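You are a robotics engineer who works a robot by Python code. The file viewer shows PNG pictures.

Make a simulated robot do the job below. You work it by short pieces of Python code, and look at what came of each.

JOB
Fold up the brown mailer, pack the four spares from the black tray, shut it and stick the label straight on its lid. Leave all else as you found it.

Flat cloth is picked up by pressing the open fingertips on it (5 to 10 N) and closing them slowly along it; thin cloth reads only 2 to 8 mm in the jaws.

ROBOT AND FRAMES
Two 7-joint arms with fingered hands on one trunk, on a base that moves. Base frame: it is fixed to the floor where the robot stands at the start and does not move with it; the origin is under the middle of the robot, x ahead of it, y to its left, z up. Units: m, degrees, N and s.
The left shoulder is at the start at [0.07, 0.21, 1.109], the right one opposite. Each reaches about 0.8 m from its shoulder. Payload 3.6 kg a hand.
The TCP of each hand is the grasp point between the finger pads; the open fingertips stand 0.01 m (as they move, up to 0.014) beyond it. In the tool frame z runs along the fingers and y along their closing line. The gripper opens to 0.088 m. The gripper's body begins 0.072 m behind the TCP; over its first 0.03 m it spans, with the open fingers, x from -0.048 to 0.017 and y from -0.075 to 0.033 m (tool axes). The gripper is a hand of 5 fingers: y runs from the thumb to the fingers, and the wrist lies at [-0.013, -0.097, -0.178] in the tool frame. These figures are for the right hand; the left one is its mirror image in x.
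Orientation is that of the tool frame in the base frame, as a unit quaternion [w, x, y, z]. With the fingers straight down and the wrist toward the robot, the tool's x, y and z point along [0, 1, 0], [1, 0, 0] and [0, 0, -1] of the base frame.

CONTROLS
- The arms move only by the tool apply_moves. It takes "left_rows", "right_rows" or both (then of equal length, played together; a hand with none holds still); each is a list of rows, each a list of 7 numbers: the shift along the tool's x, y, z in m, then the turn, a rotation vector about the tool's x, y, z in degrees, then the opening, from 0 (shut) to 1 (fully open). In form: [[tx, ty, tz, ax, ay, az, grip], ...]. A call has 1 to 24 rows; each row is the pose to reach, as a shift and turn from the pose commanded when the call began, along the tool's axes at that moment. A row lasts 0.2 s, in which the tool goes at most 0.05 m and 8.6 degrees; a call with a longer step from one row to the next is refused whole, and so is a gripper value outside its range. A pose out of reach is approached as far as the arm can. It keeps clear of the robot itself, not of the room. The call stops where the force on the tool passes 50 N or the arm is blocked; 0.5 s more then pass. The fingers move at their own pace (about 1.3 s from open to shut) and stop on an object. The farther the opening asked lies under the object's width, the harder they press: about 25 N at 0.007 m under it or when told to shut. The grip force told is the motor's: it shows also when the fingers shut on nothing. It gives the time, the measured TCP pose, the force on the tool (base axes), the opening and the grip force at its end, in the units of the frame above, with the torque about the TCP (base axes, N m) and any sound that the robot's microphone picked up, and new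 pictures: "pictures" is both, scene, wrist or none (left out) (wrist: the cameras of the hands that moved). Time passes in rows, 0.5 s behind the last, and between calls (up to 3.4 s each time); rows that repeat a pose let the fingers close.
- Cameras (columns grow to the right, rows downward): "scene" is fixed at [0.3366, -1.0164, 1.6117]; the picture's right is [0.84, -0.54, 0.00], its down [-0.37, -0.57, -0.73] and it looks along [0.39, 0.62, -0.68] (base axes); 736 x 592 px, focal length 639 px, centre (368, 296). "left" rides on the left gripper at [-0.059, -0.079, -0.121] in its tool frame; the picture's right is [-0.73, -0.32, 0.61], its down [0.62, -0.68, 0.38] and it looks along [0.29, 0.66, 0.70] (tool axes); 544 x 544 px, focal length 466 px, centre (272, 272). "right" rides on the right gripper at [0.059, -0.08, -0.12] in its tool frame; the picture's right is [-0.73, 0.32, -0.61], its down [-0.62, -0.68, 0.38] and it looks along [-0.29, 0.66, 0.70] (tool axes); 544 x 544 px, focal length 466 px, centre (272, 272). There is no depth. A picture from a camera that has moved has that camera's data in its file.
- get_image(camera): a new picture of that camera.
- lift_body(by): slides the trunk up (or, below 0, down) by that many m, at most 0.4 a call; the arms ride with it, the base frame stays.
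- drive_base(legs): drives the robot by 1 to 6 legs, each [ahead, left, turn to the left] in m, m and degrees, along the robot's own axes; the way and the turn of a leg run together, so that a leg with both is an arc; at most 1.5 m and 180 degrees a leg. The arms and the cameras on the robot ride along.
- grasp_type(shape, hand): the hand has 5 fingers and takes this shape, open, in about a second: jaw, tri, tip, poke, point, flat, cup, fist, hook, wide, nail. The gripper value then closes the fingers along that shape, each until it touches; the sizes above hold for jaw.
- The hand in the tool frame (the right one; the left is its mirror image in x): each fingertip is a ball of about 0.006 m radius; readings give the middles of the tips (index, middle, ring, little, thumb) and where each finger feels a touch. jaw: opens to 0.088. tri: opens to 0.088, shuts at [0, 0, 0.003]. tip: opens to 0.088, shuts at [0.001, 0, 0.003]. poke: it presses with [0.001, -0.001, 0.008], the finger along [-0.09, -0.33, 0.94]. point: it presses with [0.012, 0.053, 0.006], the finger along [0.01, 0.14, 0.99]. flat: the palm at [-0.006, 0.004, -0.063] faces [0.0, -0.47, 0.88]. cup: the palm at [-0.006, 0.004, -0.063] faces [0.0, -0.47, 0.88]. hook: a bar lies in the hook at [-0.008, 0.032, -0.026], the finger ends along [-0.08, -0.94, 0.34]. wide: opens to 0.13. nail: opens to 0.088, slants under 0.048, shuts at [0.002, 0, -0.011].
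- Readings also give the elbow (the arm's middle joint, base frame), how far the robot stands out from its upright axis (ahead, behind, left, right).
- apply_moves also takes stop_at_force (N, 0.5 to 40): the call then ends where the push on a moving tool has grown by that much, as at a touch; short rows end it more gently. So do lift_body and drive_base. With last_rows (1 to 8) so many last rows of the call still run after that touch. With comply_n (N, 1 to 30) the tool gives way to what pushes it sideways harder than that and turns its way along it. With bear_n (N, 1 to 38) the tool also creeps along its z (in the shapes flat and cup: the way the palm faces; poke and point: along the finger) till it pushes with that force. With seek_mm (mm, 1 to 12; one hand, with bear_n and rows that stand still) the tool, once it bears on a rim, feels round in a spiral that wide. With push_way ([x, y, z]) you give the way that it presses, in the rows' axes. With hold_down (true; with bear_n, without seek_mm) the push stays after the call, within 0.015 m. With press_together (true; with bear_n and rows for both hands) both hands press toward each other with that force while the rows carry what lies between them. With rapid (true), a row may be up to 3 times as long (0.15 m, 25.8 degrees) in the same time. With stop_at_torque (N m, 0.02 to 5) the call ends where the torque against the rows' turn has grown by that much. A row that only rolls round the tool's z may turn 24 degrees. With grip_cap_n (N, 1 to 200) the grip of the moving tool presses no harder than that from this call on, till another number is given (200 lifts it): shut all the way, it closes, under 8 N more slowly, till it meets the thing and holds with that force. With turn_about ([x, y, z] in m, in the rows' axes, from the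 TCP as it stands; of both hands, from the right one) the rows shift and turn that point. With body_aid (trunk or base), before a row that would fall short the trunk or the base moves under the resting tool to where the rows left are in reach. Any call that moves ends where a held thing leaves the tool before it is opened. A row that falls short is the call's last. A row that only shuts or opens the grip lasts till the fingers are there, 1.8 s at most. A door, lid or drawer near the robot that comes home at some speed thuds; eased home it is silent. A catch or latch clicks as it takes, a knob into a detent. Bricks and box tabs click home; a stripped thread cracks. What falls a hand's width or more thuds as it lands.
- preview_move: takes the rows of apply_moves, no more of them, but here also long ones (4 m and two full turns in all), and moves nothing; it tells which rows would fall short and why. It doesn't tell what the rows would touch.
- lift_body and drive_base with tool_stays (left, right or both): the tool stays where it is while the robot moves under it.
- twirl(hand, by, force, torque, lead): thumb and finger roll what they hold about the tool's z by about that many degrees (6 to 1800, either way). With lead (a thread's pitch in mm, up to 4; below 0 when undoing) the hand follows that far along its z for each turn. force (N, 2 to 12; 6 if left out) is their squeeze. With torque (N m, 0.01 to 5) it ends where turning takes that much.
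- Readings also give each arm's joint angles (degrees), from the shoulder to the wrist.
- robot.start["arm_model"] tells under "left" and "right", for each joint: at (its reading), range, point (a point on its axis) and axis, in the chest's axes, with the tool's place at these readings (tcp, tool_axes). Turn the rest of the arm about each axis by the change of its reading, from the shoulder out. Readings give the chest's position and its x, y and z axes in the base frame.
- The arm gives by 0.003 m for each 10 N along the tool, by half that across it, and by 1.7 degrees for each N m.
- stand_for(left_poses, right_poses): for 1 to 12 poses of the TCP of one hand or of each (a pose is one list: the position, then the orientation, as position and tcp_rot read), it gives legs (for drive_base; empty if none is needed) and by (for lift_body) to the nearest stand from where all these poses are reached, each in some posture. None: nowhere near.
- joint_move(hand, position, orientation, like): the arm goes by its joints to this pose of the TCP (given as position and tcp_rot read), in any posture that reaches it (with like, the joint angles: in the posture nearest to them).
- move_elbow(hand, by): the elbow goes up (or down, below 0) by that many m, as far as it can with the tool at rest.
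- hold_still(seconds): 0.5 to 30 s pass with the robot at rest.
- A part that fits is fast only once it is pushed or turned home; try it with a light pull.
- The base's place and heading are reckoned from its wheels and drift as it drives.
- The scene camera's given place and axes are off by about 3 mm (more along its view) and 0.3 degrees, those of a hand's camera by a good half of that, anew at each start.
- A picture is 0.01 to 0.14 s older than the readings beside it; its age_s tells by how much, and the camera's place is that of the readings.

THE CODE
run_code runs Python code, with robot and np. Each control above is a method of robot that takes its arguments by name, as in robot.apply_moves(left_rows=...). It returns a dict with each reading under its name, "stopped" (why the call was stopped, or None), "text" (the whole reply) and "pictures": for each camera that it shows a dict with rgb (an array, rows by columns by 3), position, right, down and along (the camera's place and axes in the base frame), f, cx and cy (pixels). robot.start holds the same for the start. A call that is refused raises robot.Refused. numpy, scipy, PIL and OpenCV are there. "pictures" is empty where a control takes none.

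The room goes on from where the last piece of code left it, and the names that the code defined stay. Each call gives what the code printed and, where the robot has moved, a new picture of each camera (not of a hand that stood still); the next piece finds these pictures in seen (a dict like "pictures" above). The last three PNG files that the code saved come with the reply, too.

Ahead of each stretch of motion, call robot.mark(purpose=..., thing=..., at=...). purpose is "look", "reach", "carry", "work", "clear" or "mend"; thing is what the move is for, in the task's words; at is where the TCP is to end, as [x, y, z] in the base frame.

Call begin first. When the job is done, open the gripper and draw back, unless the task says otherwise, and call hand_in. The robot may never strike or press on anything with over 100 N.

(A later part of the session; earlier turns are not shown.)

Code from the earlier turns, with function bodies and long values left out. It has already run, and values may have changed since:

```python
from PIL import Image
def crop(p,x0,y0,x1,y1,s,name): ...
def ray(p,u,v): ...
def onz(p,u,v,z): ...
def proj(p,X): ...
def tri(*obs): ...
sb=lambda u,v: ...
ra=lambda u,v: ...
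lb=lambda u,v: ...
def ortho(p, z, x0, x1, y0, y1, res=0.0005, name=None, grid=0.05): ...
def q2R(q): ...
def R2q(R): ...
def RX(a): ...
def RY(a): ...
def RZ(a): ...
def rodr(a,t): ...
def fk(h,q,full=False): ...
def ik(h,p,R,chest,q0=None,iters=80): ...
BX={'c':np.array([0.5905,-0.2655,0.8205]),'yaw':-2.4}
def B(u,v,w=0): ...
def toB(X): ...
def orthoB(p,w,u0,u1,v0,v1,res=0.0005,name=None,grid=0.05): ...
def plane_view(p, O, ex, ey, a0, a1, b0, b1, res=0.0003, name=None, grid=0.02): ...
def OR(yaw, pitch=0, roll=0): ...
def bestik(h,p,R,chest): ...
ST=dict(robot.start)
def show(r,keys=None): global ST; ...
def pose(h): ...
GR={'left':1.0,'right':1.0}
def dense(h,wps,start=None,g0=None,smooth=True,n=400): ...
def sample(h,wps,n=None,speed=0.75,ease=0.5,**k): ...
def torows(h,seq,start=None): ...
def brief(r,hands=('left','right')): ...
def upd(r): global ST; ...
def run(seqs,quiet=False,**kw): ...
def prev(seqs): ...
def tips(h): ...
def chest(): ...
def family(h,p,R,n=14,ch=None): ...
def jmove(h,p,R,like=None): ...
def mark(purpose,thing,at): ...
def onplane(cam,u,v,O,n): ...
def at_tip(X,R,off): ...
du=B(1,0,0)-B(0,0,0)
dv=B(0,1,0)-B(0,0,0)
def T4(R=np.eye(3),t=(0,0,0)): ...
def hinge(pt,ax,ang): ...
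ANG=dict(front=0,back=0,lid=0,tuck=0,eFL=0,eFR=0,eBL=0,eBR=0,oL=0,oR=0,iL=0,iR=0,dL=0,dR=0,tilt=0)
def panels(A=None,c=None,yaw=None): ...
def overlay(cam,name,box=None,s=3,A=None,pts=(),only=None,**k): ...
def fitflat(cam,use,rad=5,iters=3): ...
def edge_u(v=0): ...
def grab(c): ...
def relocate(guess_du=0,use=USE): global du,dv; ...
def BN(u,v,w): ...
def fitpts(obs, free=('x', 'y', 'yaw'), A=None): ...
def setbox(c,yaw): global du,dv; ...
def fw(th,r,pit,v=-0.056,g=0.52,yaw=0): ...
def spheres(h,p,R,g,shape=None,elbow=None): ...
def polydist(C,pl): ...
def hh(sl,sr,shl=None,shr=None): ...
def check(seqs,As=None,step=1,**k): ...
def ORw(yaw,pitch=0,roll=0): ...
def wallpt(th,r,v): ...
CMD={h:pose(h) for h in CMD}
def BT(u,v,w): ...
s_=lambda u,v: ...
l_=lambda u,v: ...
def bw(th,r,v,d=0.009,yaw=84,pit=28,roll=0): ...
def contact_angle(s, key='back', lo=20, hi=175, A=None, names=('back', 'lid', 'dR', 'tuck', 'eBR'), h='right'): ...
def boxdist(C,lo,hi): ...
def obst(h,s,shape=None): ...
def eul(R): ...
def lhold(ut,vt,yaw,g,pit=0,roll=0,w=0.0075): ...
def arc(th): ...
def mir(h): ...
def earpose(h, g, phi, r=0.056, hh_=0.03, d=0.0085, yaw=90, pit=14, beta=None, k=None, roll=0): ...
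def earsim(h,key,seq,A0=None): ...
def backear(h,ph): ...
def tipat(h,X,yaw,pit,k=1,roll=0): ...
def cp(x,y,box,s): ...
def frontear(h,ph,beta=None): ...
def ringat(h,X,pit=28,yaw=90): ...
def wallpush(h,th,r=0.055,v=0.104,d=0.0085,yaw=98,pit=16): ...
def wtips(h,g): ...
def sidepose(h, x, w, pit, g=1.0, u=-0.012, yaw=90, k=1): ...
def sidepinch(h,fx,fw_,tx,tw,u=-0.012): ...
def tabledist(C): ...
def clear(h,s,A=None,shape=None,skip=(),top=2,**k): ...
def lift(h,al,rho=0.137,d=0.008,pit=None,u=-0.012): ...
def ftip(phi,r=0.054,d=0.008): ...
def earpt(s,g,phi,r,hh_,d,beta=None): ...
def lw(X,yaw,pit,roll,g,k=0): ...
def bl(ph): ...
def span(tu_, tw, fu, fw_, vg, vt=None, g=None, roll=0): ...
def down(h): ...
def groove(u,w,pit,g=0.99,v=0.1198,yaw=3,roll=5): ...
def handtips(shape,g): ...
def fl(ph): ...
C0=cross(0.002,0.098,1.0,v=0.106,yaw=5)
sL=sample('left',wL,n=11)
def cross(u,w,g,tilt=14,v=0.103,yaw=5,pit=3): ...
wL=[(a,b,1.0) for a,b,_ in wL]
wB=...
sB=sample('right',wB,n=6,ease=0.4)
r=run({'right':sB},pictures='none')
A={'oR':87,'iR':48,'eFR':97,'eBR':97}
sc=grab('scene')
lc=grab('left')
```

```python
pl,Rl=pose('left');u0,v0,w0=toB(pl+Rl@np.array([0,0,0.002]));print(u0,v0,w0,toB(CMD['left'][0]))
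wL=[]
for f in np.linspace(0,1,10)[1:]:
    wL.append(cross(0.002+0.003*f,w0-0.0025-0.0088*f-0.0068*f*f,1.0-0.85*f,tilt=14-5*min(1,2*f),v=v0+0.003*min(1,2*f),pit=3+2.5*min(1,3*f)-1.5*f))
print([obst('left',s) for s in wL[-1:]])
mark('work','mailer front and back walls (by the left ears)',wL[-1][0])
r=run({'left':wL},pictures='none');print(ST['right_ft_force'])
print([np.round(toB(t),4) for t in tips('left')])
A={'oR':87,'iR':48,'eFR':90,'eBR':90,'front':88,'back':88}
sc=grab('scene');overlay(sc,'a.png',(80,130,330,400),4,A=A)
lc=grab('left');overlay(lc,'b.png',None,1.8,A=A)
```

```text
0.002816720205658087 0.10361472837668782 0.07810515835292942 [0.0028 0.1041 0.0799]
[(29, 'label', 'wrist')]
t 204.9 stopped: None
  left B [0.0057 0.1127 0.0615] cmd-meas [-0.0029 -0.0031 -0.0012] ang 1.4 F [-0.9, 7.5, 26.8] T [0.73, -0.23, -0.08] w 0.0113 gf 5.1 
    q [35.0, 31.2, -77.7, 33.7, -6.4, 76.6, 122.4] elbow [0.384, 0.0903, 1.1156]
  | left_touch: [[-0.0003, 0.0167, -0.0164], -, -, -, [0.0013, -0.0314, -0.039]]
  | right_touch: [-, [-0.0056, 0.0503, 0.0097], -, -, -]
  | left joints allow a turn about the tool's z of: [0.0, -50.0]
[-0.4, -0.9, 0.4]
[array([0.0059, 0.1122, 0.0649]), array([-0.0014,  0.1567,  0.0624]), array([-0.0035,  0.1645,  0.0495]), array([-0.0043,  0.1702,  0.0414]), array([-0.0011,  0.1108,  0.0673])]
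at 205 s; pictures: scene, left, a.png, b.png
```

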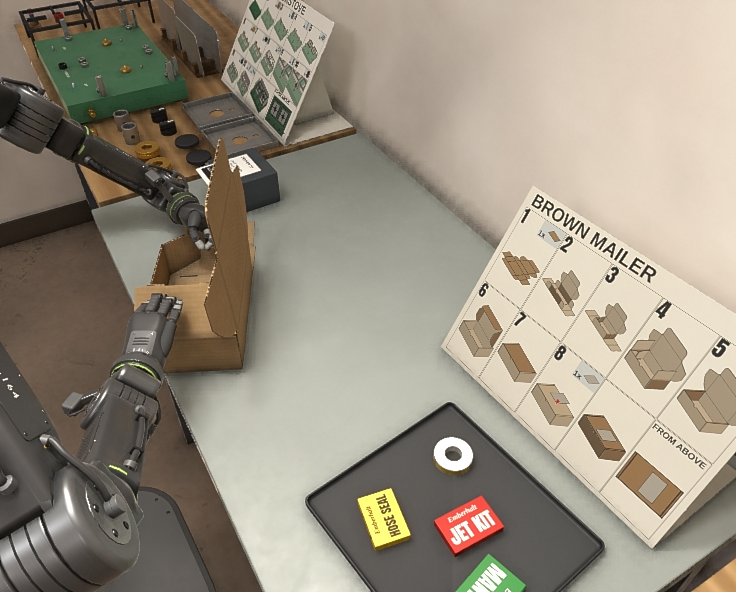

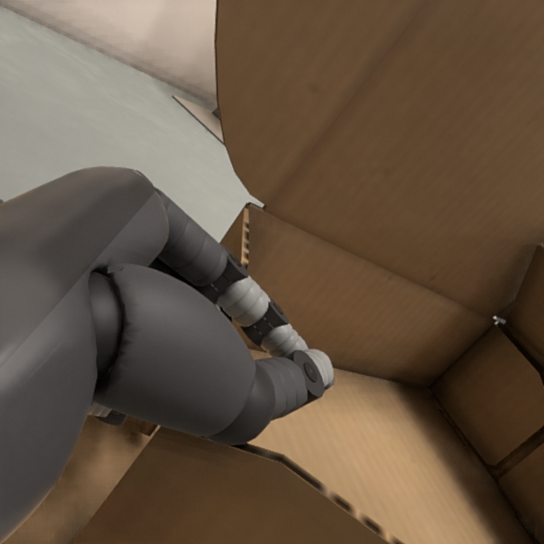

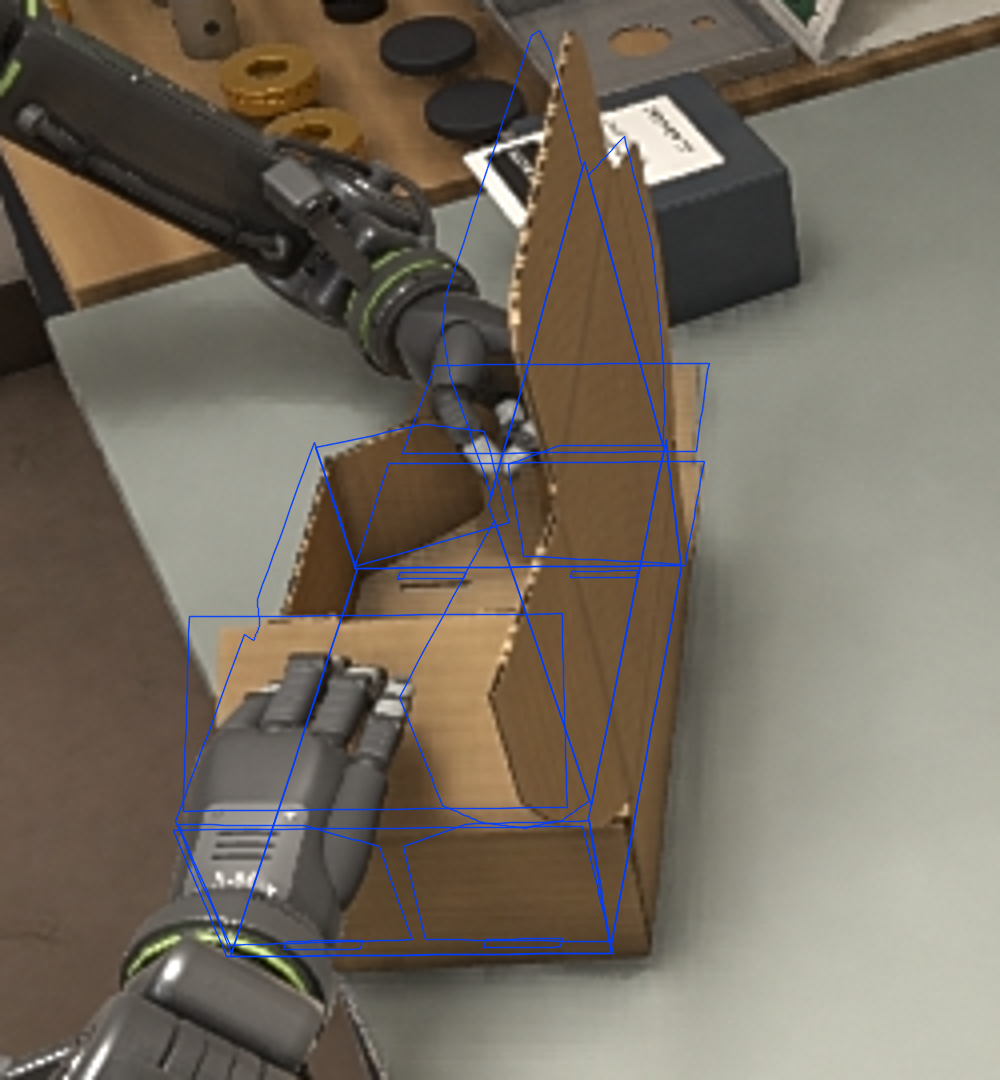

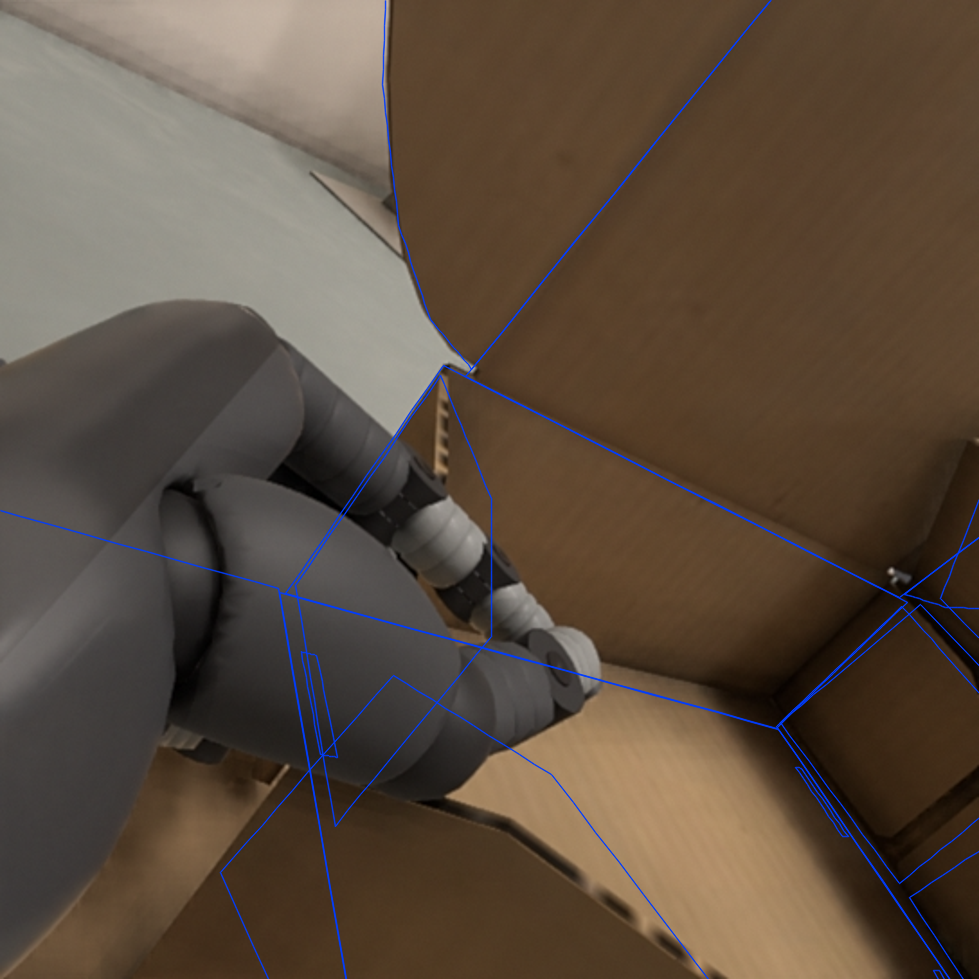

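```python
rc=grab('right');Image.fromarray(rc['rgb']).resize((1088,1088),Image.BICUBIC).save('a.png');crop(sc,120,225,270,380,7,'b.png');crop(lc,400,220,544,544,3.2,'c.png')
```

```text
at 207 s; pictures: a.png, b.png, c.png
```

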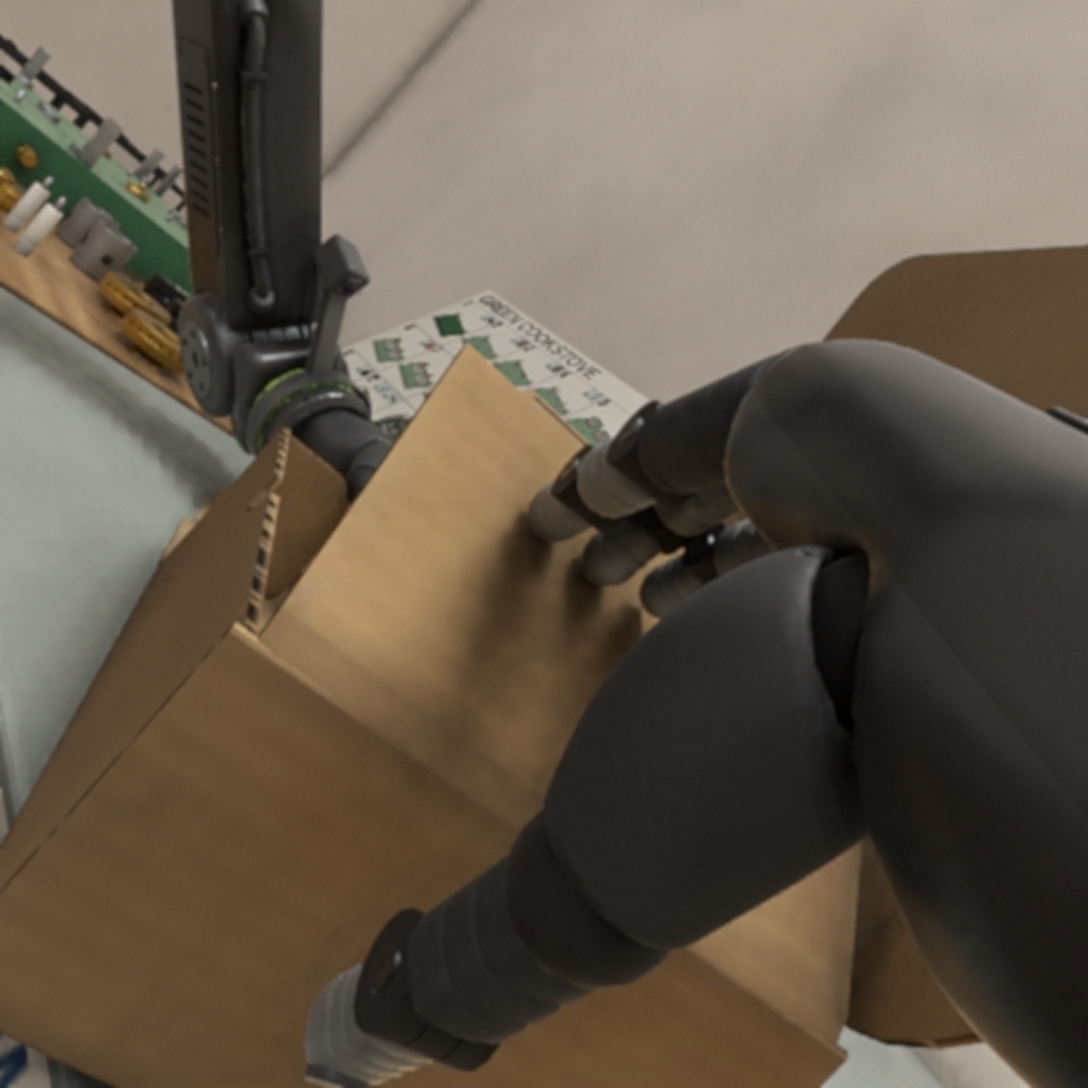

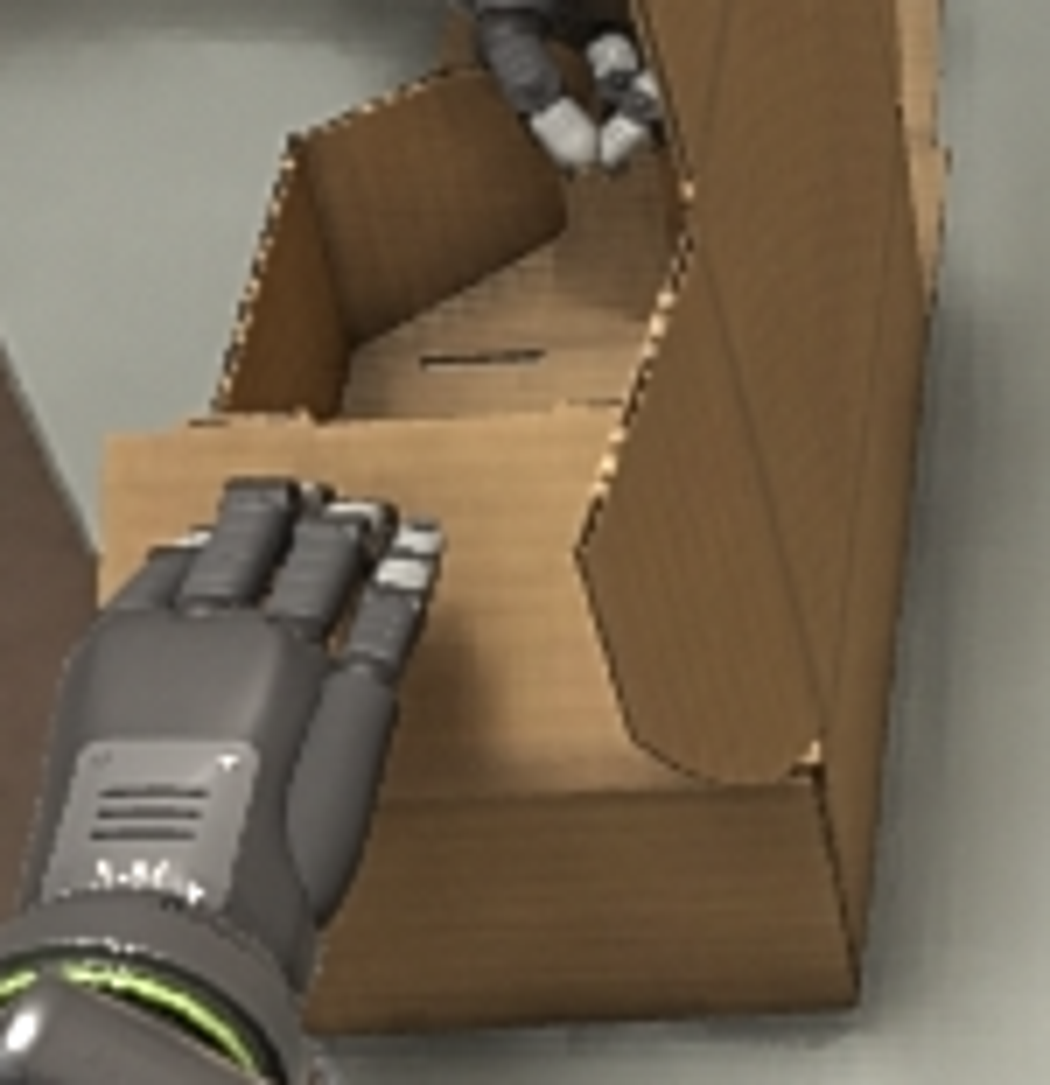

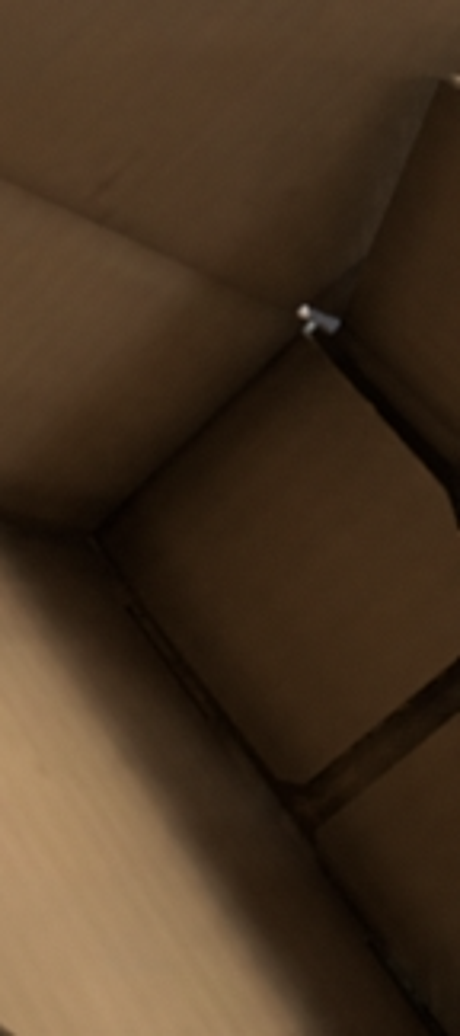

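```python
b_=(120,225);c_=(400,220)
obs=[(sc,'oR',3,*cp(857,1002,b_,7)),(sc,'oR',2,*cp(815,783,b_,7)),(sc,'slotL-1',1,*cp(420,366,b_,7)),(sc,'slotL-1',0,*cp(543,359,b_,7)),(sc,'front',6,*cp(293,143,b_,7)),(sc,'iR',1,*cp(105,436,b_,7)),(sc,'oL',2,*cp(946,147,b_,7)),
(rc,'oR',1,237/2,630/2),(rc,'oR',2,846/2,1055/2),(rc,'iR',1,470/2,346/2),(rc,'front',6,286/2,430/2),(lc,'base',1,*cp(96,537,c_,3.2)),(lc,'back',1,*cp(306,325,c_,3.2)),(lc,'back',2,444/1.8,366/1.8),(lc,'iR',2,*cp(445,76,c_,3.2))]
A,c,yaw=fitpts(obs,('x','y','yaw','front','back','oR','iR'),{'front':90,'back':90,'oR':88,'iR':45})
print(toB(c),yaw-BX['yaw']);setbox(c,yaw);ANG.update({k:float(A[k]) for k in ('front','back','oR','iR')});ANG.update(eFR=90,eBR=90,eFL=60,eBL=80,lid=3)
print([np.round(toB(t),4) for t in tips('right')],eul(CMD['right'][1]),ST['right_fingertips'])
overlay(sc,'a.png',(80,130,330,400),4);overlay(rc,'b.png',None,1.8,only=('oR','iR','front','dR'))
```

```text
{'x': np.float64(0.5202), 'y': np.float64(-0.196), 'yaw': np.float64(-29.2451), 'front': np.float64(89.8683), 'back': np.float64(89.078), 'oR': np.float64(88.3653), 'iR': np.float64(46.3451)} res [ 0.2  1.4 -0.8  0.1  1.1  0.7  0.2  1.1 -0.4 -1.4 -0.4  0.3  1.2  0.4 -1.6  1.3 -2.   0.2  0.   0.5  2.8 -3.2 -6.   2.3 -2.   0.8  3.3 -1.2  0.  -1.1]
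[ 0.01   -0.0065  0.    ] 2.6210831344312027
[array([-0.0374, -0.091 ,  0.1277]), array([-0.0237, -0.0913,  0.1266]), array([-0.0096, -0.0935,  0.1301]), array([ 0.0033, -0.1054,  0.1398]), array([-0.0366, -0.1631,  0.0619])] [87.4 43.  -0. ] [[0.0047, 0.048, 0.0024], [-0.009, 0.0476, 0.0035], [-0.0231, 0.0489, -0.0001], [-0.0366, 0.0473, -0.0148], [0.0002, -0.0495, 0.0014]]
at 207 s; pictures: a.png, b.png
```

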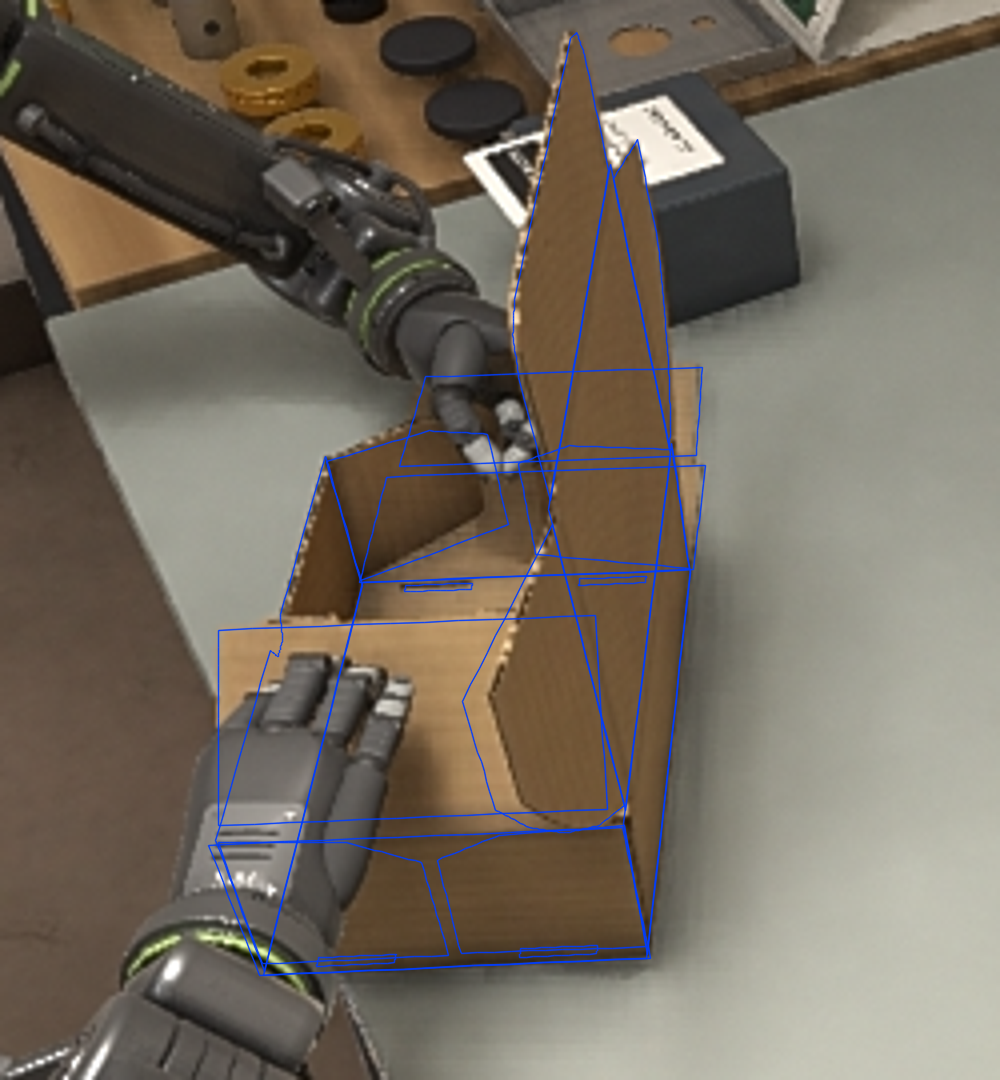

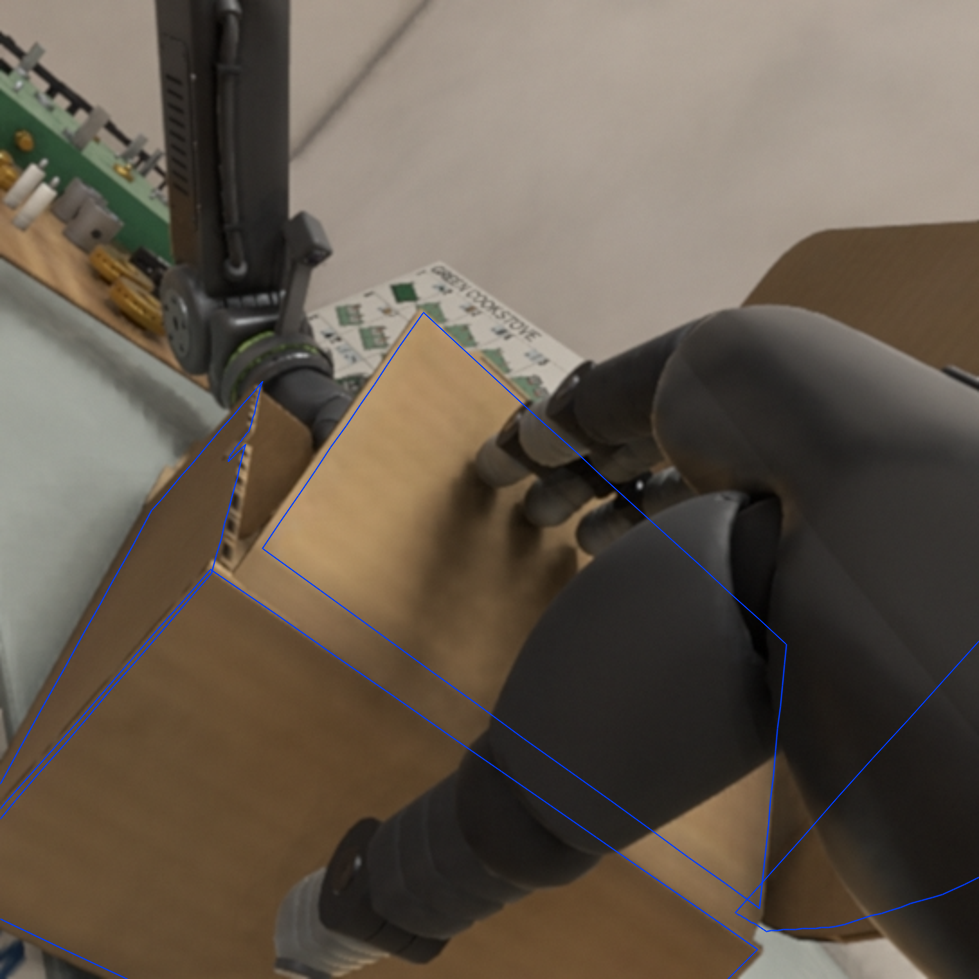

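```python
ANG.update(dR=10)
def fpt(phi,r=0.048,d=0.0075): return ftip(phi,r,d)
wB=[sidepose('right',*fpt(65,0.049),43,0.66,u=-0.03),sidepinch('right',*fpt(88,0.048),-0.012,0.035,u=-0.026),sidepinch('right',*fpt(108,0.047),-0.0085,0.036,u=-0.023),sidepinch('right',*fpt(128,0.047),-0.0085,0.036,u=-0.021)]
sB=sample('right',wB,n=9,ease=0.4)
for s in sB:
    ca=contact_angle(s,key='iR',lo=0,hi=180,names=('iR',),A={'oR':90});print(round(s[2],2),ca,clear('right',s,{'oR':90,'iR':ca[0] if ca else 0},top=4,skip=('eFR','eBR')))
mark('work','mailer right inner wall',wB[-1][0])
r=run({'right':sB},pictures='none');print(ST['left_ft_force'])
print([np.round(toB(t),4) for t in tips('right')])
A={'oR':90,'iR':128}
sc=grab('scene');overlay(sc,'a.png',(80,130,330,400),4,A=A)
lc=grab('left');crop(lc,300,180,544,544,2.8,'b.png')
```

```text
0.66 (np.float64(59.0), 'iR', 'f1') [(2, 'iR', 'f1'), (24, 'oR', 'th'), (48, 'dR', 'palm'), (48, 'front', 'th')]
0.63 (np.float64(78.0), 'iR', 'f1') [(2, 'iR', 'f1'), (12, 'oR', 'th'), (37, 'table', 'th'), (38, 'base', 'th')]
0.57 (np.float64(94.0), 'iR', 'f1') [(2, 'iR', 'f1'), (5, 'oR', 'th'), (30, 'base', 'th'), (31, 'table', 'th')]
0.53 (np.float64(102.0), 'iR', 'f1') [(2, 'iR', 'f1'), (3, 'oR', 'th'), (30, 'base', 'th'), (31, 'table', 'th')]
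0.49 (np.float64(109.0), 'iR', 'f1') [(2, 'iR', 'f1'), (2, 'oR', 'th'), (30, 'base', 'th'), (32, 'table', 'th')]
0.45 (np.float64(115.0), 'iR', 'f1') [(1, 'oR', 'th'), (2, 'iR', 'f1'), (30, 'base', 'th'), (32, 'table', 'th')]
0.43 (np.float64(121.0), 'iR', 'f1') [(1, 'oR', 'th'), (2, 'iR', 'f1'), (30, 'base', 'th'), (32, 'table', 'th')]
0.4 (np.float64(126.0), 'iR', 'f1') [(1, 'oR', 'th'), (2, 'iR', 'f1'), (30, 'base', 'th'), (32, 'table', 'th')]
0.38 (np.float64(130.0), 'iR', 'f1') [(1, 'oR', 'th'), (2, 'iR', 'f1'), (30, 'base', 'th'), (32, 'table', 'th')]
t 210.0 stopped: stopped in row 9 (right hand): the held thing left the tool; the commanded pose is now the measured one
  right B [-0.0226 -0.1013  0.0548] cmd-meas [ 0.0001 -0.     -0.0003] ang 0.0 F [-0.2, 0.5, 1.1] T [0.06, -0.02, 0.04] w 0.0694 gf 5.0 
    q [-12.6, 34.1, -40.6, 112.3, 51.5, -23.0, -40.5] elbow [0.1818, -0.6177, 1.0763]
  | left_touch: [[0.0007, 0.0211, -0.0151], [0.0074, 0.0147, -0.0203], -, -, [0.0027, -0.0374, -0.0461]]
  | right_touch: [[0.0051, 0.0341, 0.0056], [-0.0081, 0.034, 0.0069], -, -, -]
  | right joints allow a turn about the tool's z of: [50.0, -240.0]
  | stopped in row 9 (right hand): the held thing left the tool; the commanded pose is now the measured one
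[-1.6, 2.6, 5.7]
[array([-0.0284, -0.0664,  0.0669]), array([-0.0138, -0.0657,  0.0682]), array([ 0.0004, -0.0692,  0.0694]), array([ 0.0125, -0.0753,  0.0775]), array([-0.0238, -0.1323,  0.0362])]
at 210 s; pictures: scene, right, a.png, b.png
```

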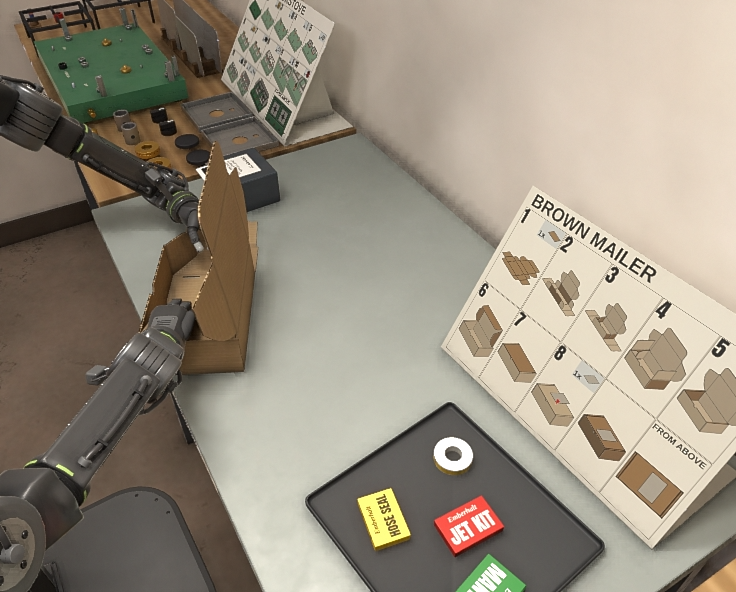

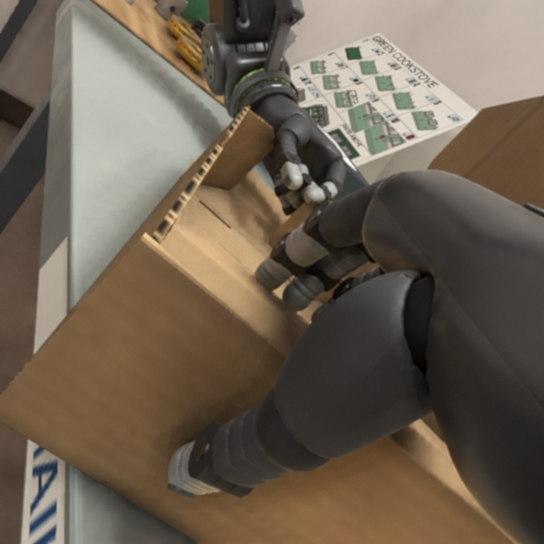

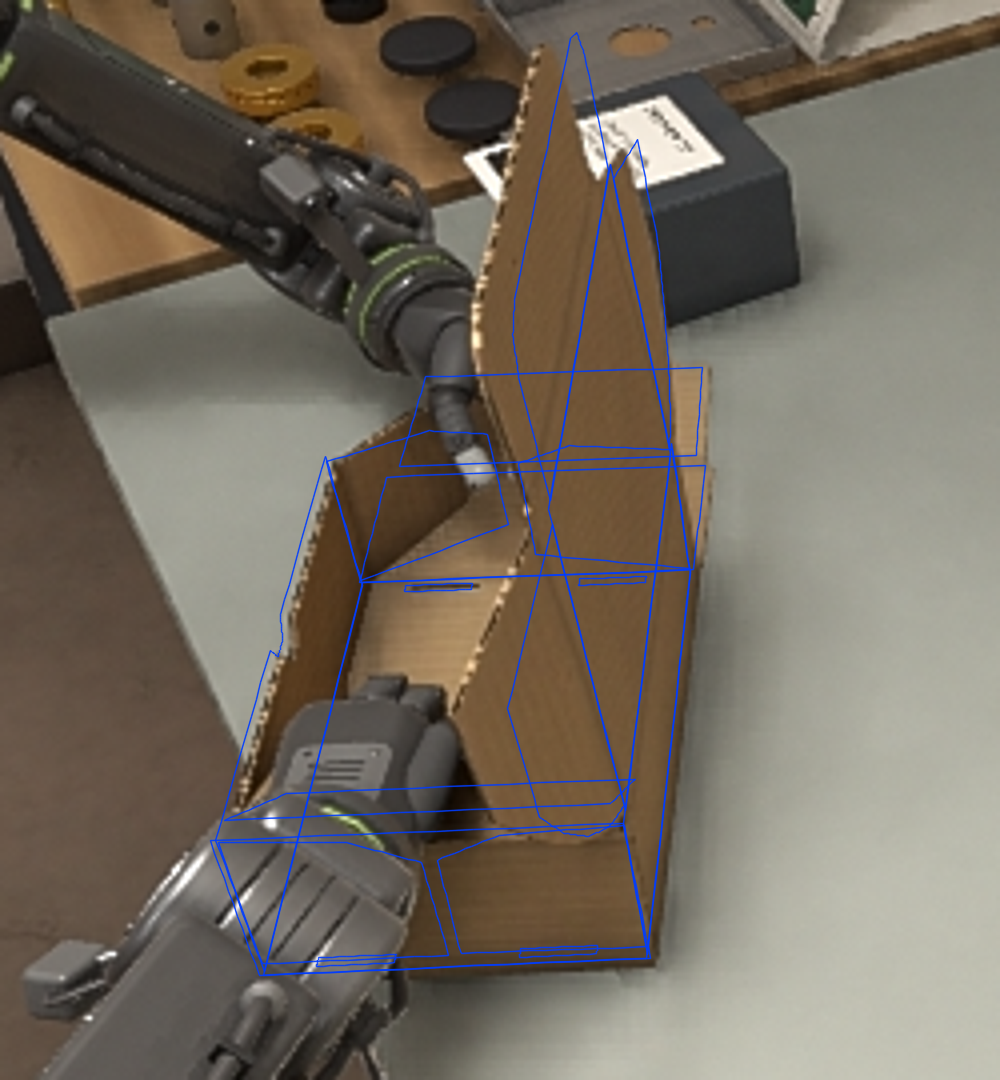

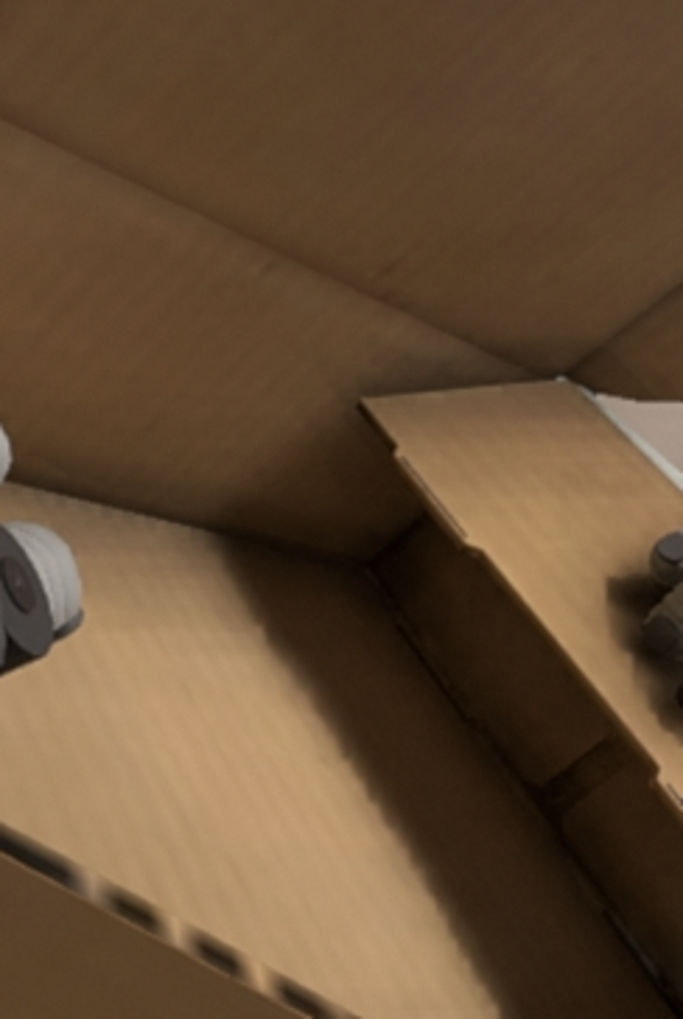

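```python
setbox(BX['c']-dv*0.003+du*0.001,BX['yaw']);ANG.update(oR=90,iR=118,eFL=42,lid=7)
GR['right']=(0.073-0.012)/0.13
print([np.round(toB(t),4) for t in tips('right')],eul(CMD['right'][1]))
wB=[sidepinch('right',*fpt(130,0.048),-0.007,0.035,u=-0.022),sidepinch('right',*fpt(148,0.048),-0.007,0.034,u=-0.02),sidepinch('right',*fpt(165,0.048),-0.007,0.033,u=-0.02),sidepinch('right',0.0135,0.0325,-0.007,0.0325,u=-0.02)]
sB=sample('right',wB,n=8,ease=0.3)
print([round(s[2],2) for s in sB])
mark('work','mailer right inner wall',wB[-1][0])
r=run({'right':sB+[sB[-1]]*2},pictures='none',grip_cap_n=22);print(ST['left_ft_force'])
print([np.round(toB(t),4) for t in tips('right')])
A={'oR':90,'iR':178}
sc=grab('scene');overlay(sc,'a.png',(80,130,330,400),4,A=A)
lc=grab('left');crop(lc,300,180,544,544,2.8,'b.png')
```

```text
[array([-0.0294, -0.0634,  0.0669]), array([-0.0148, -0.0627,  0.0682]), array([-0.0006, -0.0662,  0.0694]), array([ 0.0115, -0.0723,  0.0775]), array([-0.0248, -0.1293,  0.0362])] [90.3 24.6  0. ]
[0.38, 0.34, 0.31, 0.27, 0.23, 0.19, 0.13, 0.07]
t 212.6 stopped: None
  right B [-0.0197 -0.1171  0.0375] cmd-meas [-0.0001  0.0004 -0.001 ] ang 0.2 F [-0.7, -1.5, 0.4] T [0.03, -0.03, 0.03] w 0.0228 gf 13.0 
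    q [-11.3, 23.9, -36.2, 115.9, 25.7, -57.4, -23.1] elbow [0.1849, -0.5741, 1.0527]
  | left_mean force: [0.02, 0.21, 2.51]
  | left_touch: [[0.0044, 0.0228, -0.0152], -, -, -, [0.0023, -0.0361, -0.0494]]
  | right_mean force: [-0.14, -0.01, -0.07]
  | right_touch: [[0.0058, 0.0118, 0.0041], [-0.0091, 0.0103, 0.0039], -, -, [0.0009, -0.0098, 0.0013]]
  | right joints allow a turn about the tool's z of: [50.0, -240.0]
[-0.8, 0.7, 2.1]
[array([-0.0254, -0.1029,  0.0345]), array([-0.0111, -0.1021,  0.0354]), array([ 0.0034, -0.0898,  0.037 ]), array([ 0.0164, -0.1044,  0.048 ]), array([-0.0208, -0.1315,  0.0357])]
at 213 s; pictures: scene, right, a.png, b.png
```

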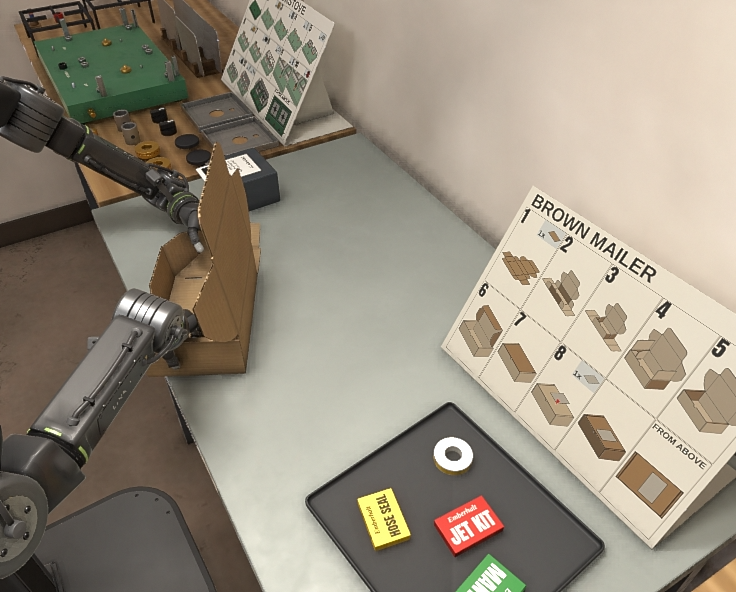

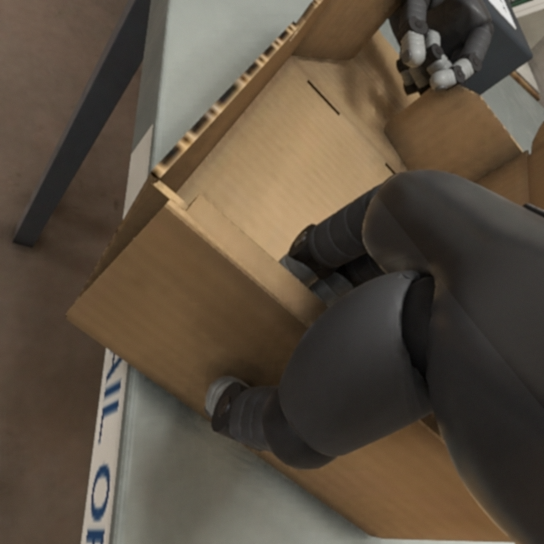

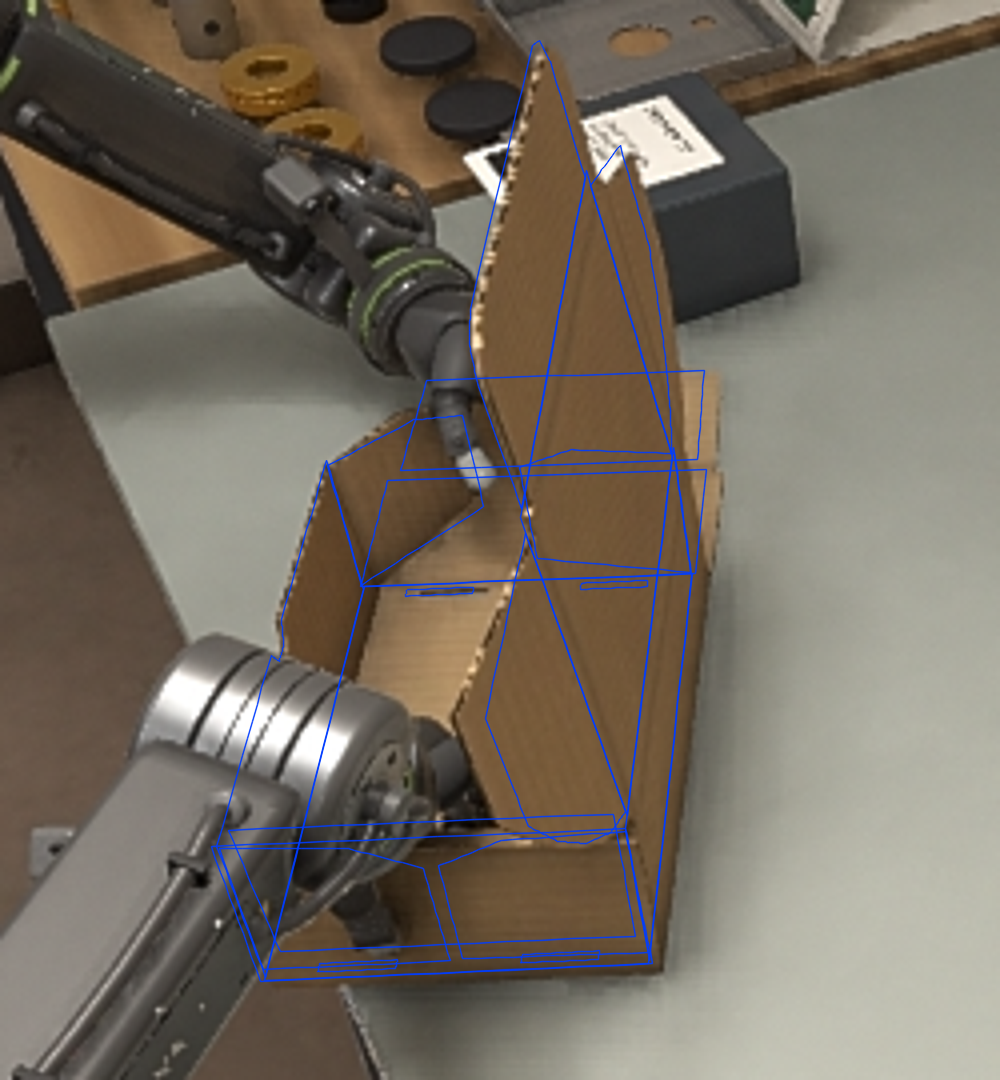

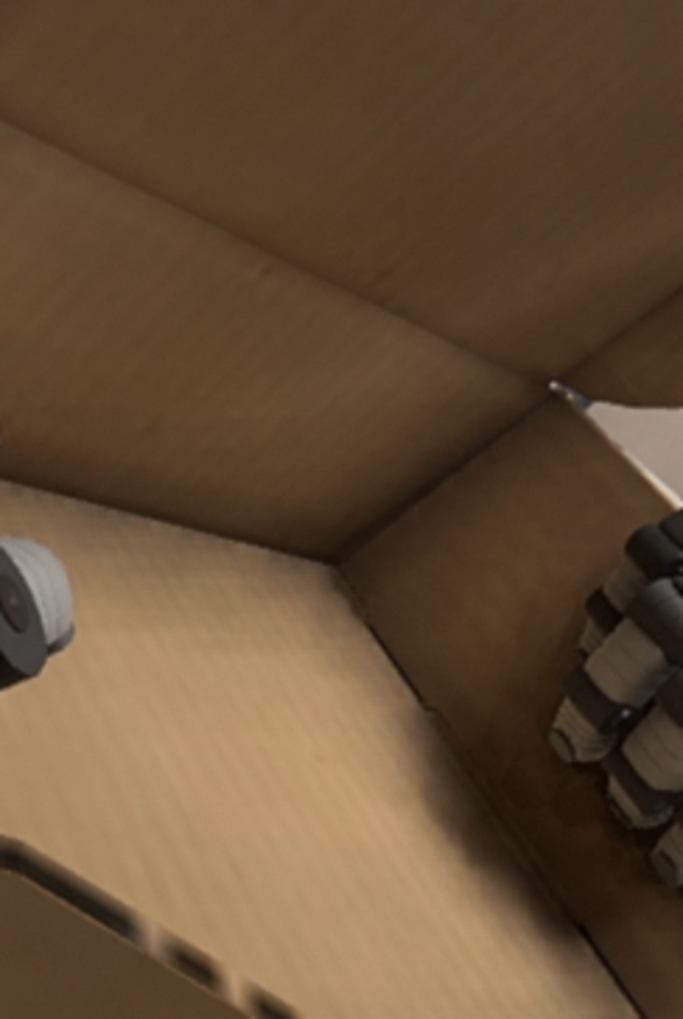

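```python
pc,Rc=CMD['right']
mark('work','mailer right inner wall (tabs into slots)',pc)
r=run({'right':[(pc-dv*0.001,Rc,0.0),(pc-dv*0.002,Rc,0.0),(pc-dv*0.003,Rc,0.0),(pc-dv*0.003,Rc,0.0),(pc-dv*0.003,Rc,0.0)]},pictures='none',grip_cap_n=35);print(ST['left_ft_force'])
print([np.round(toB(t),4) for t in tips('right')])
sc=grab('scene');overlay(sc,'a.png',(80,130,330,400),4,A=A)
lc=grab('left');crop(lc,340,280,544,544,4,'b.png')
```

```text
t 214.4 stopped: None
  right B [-0.0191 -0.1194  0.0362] cmd-meas [-0.001   0.0001  0.0003] ang 0.2 F [-1.4, -0.6, 0.4] T [0.06, -0.02, 0.08] w 0.0058 gf 24.7 
    q [-11.6, 24.3, -36.1, 116.0, 25.9, -57.0, -23.3] elbow [0.1842, -0.5718, 1.053]
  | left_mean force: [0.11, -0.05, 2.22]
  | left_touch: [[0.0045, 0.0237, -0.0159], -, -, -, [0.0033, -0.0359, -0.0511]]
  | right_mean force: [-0.07, 0.45, -0.09]
  | right_touch: [[0.0049, 0.0045, 0.0027], [-0.01, 0.0048, 0.0015], -, [-0.0361, 0.0038, -0.0111], [0.0019, -0.0049, 0.0008]]
  | right joints allow a turn about the tool's z of: [50.0, -240.0]
[0.6, 0.3, 1.9]
[array([-0.0227, -0.111 ,  0.0337]), array([-0.0095, -0.1111,  0.0336]), array([ 0.004 , -0.1052,  0.0365]), array([ 0.0166, -0.112 ,  0.0474]), array([-0.0202, -0.1271,  0.0348])]
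at 214 s; pictures: scene, right, a.png, b.png
```

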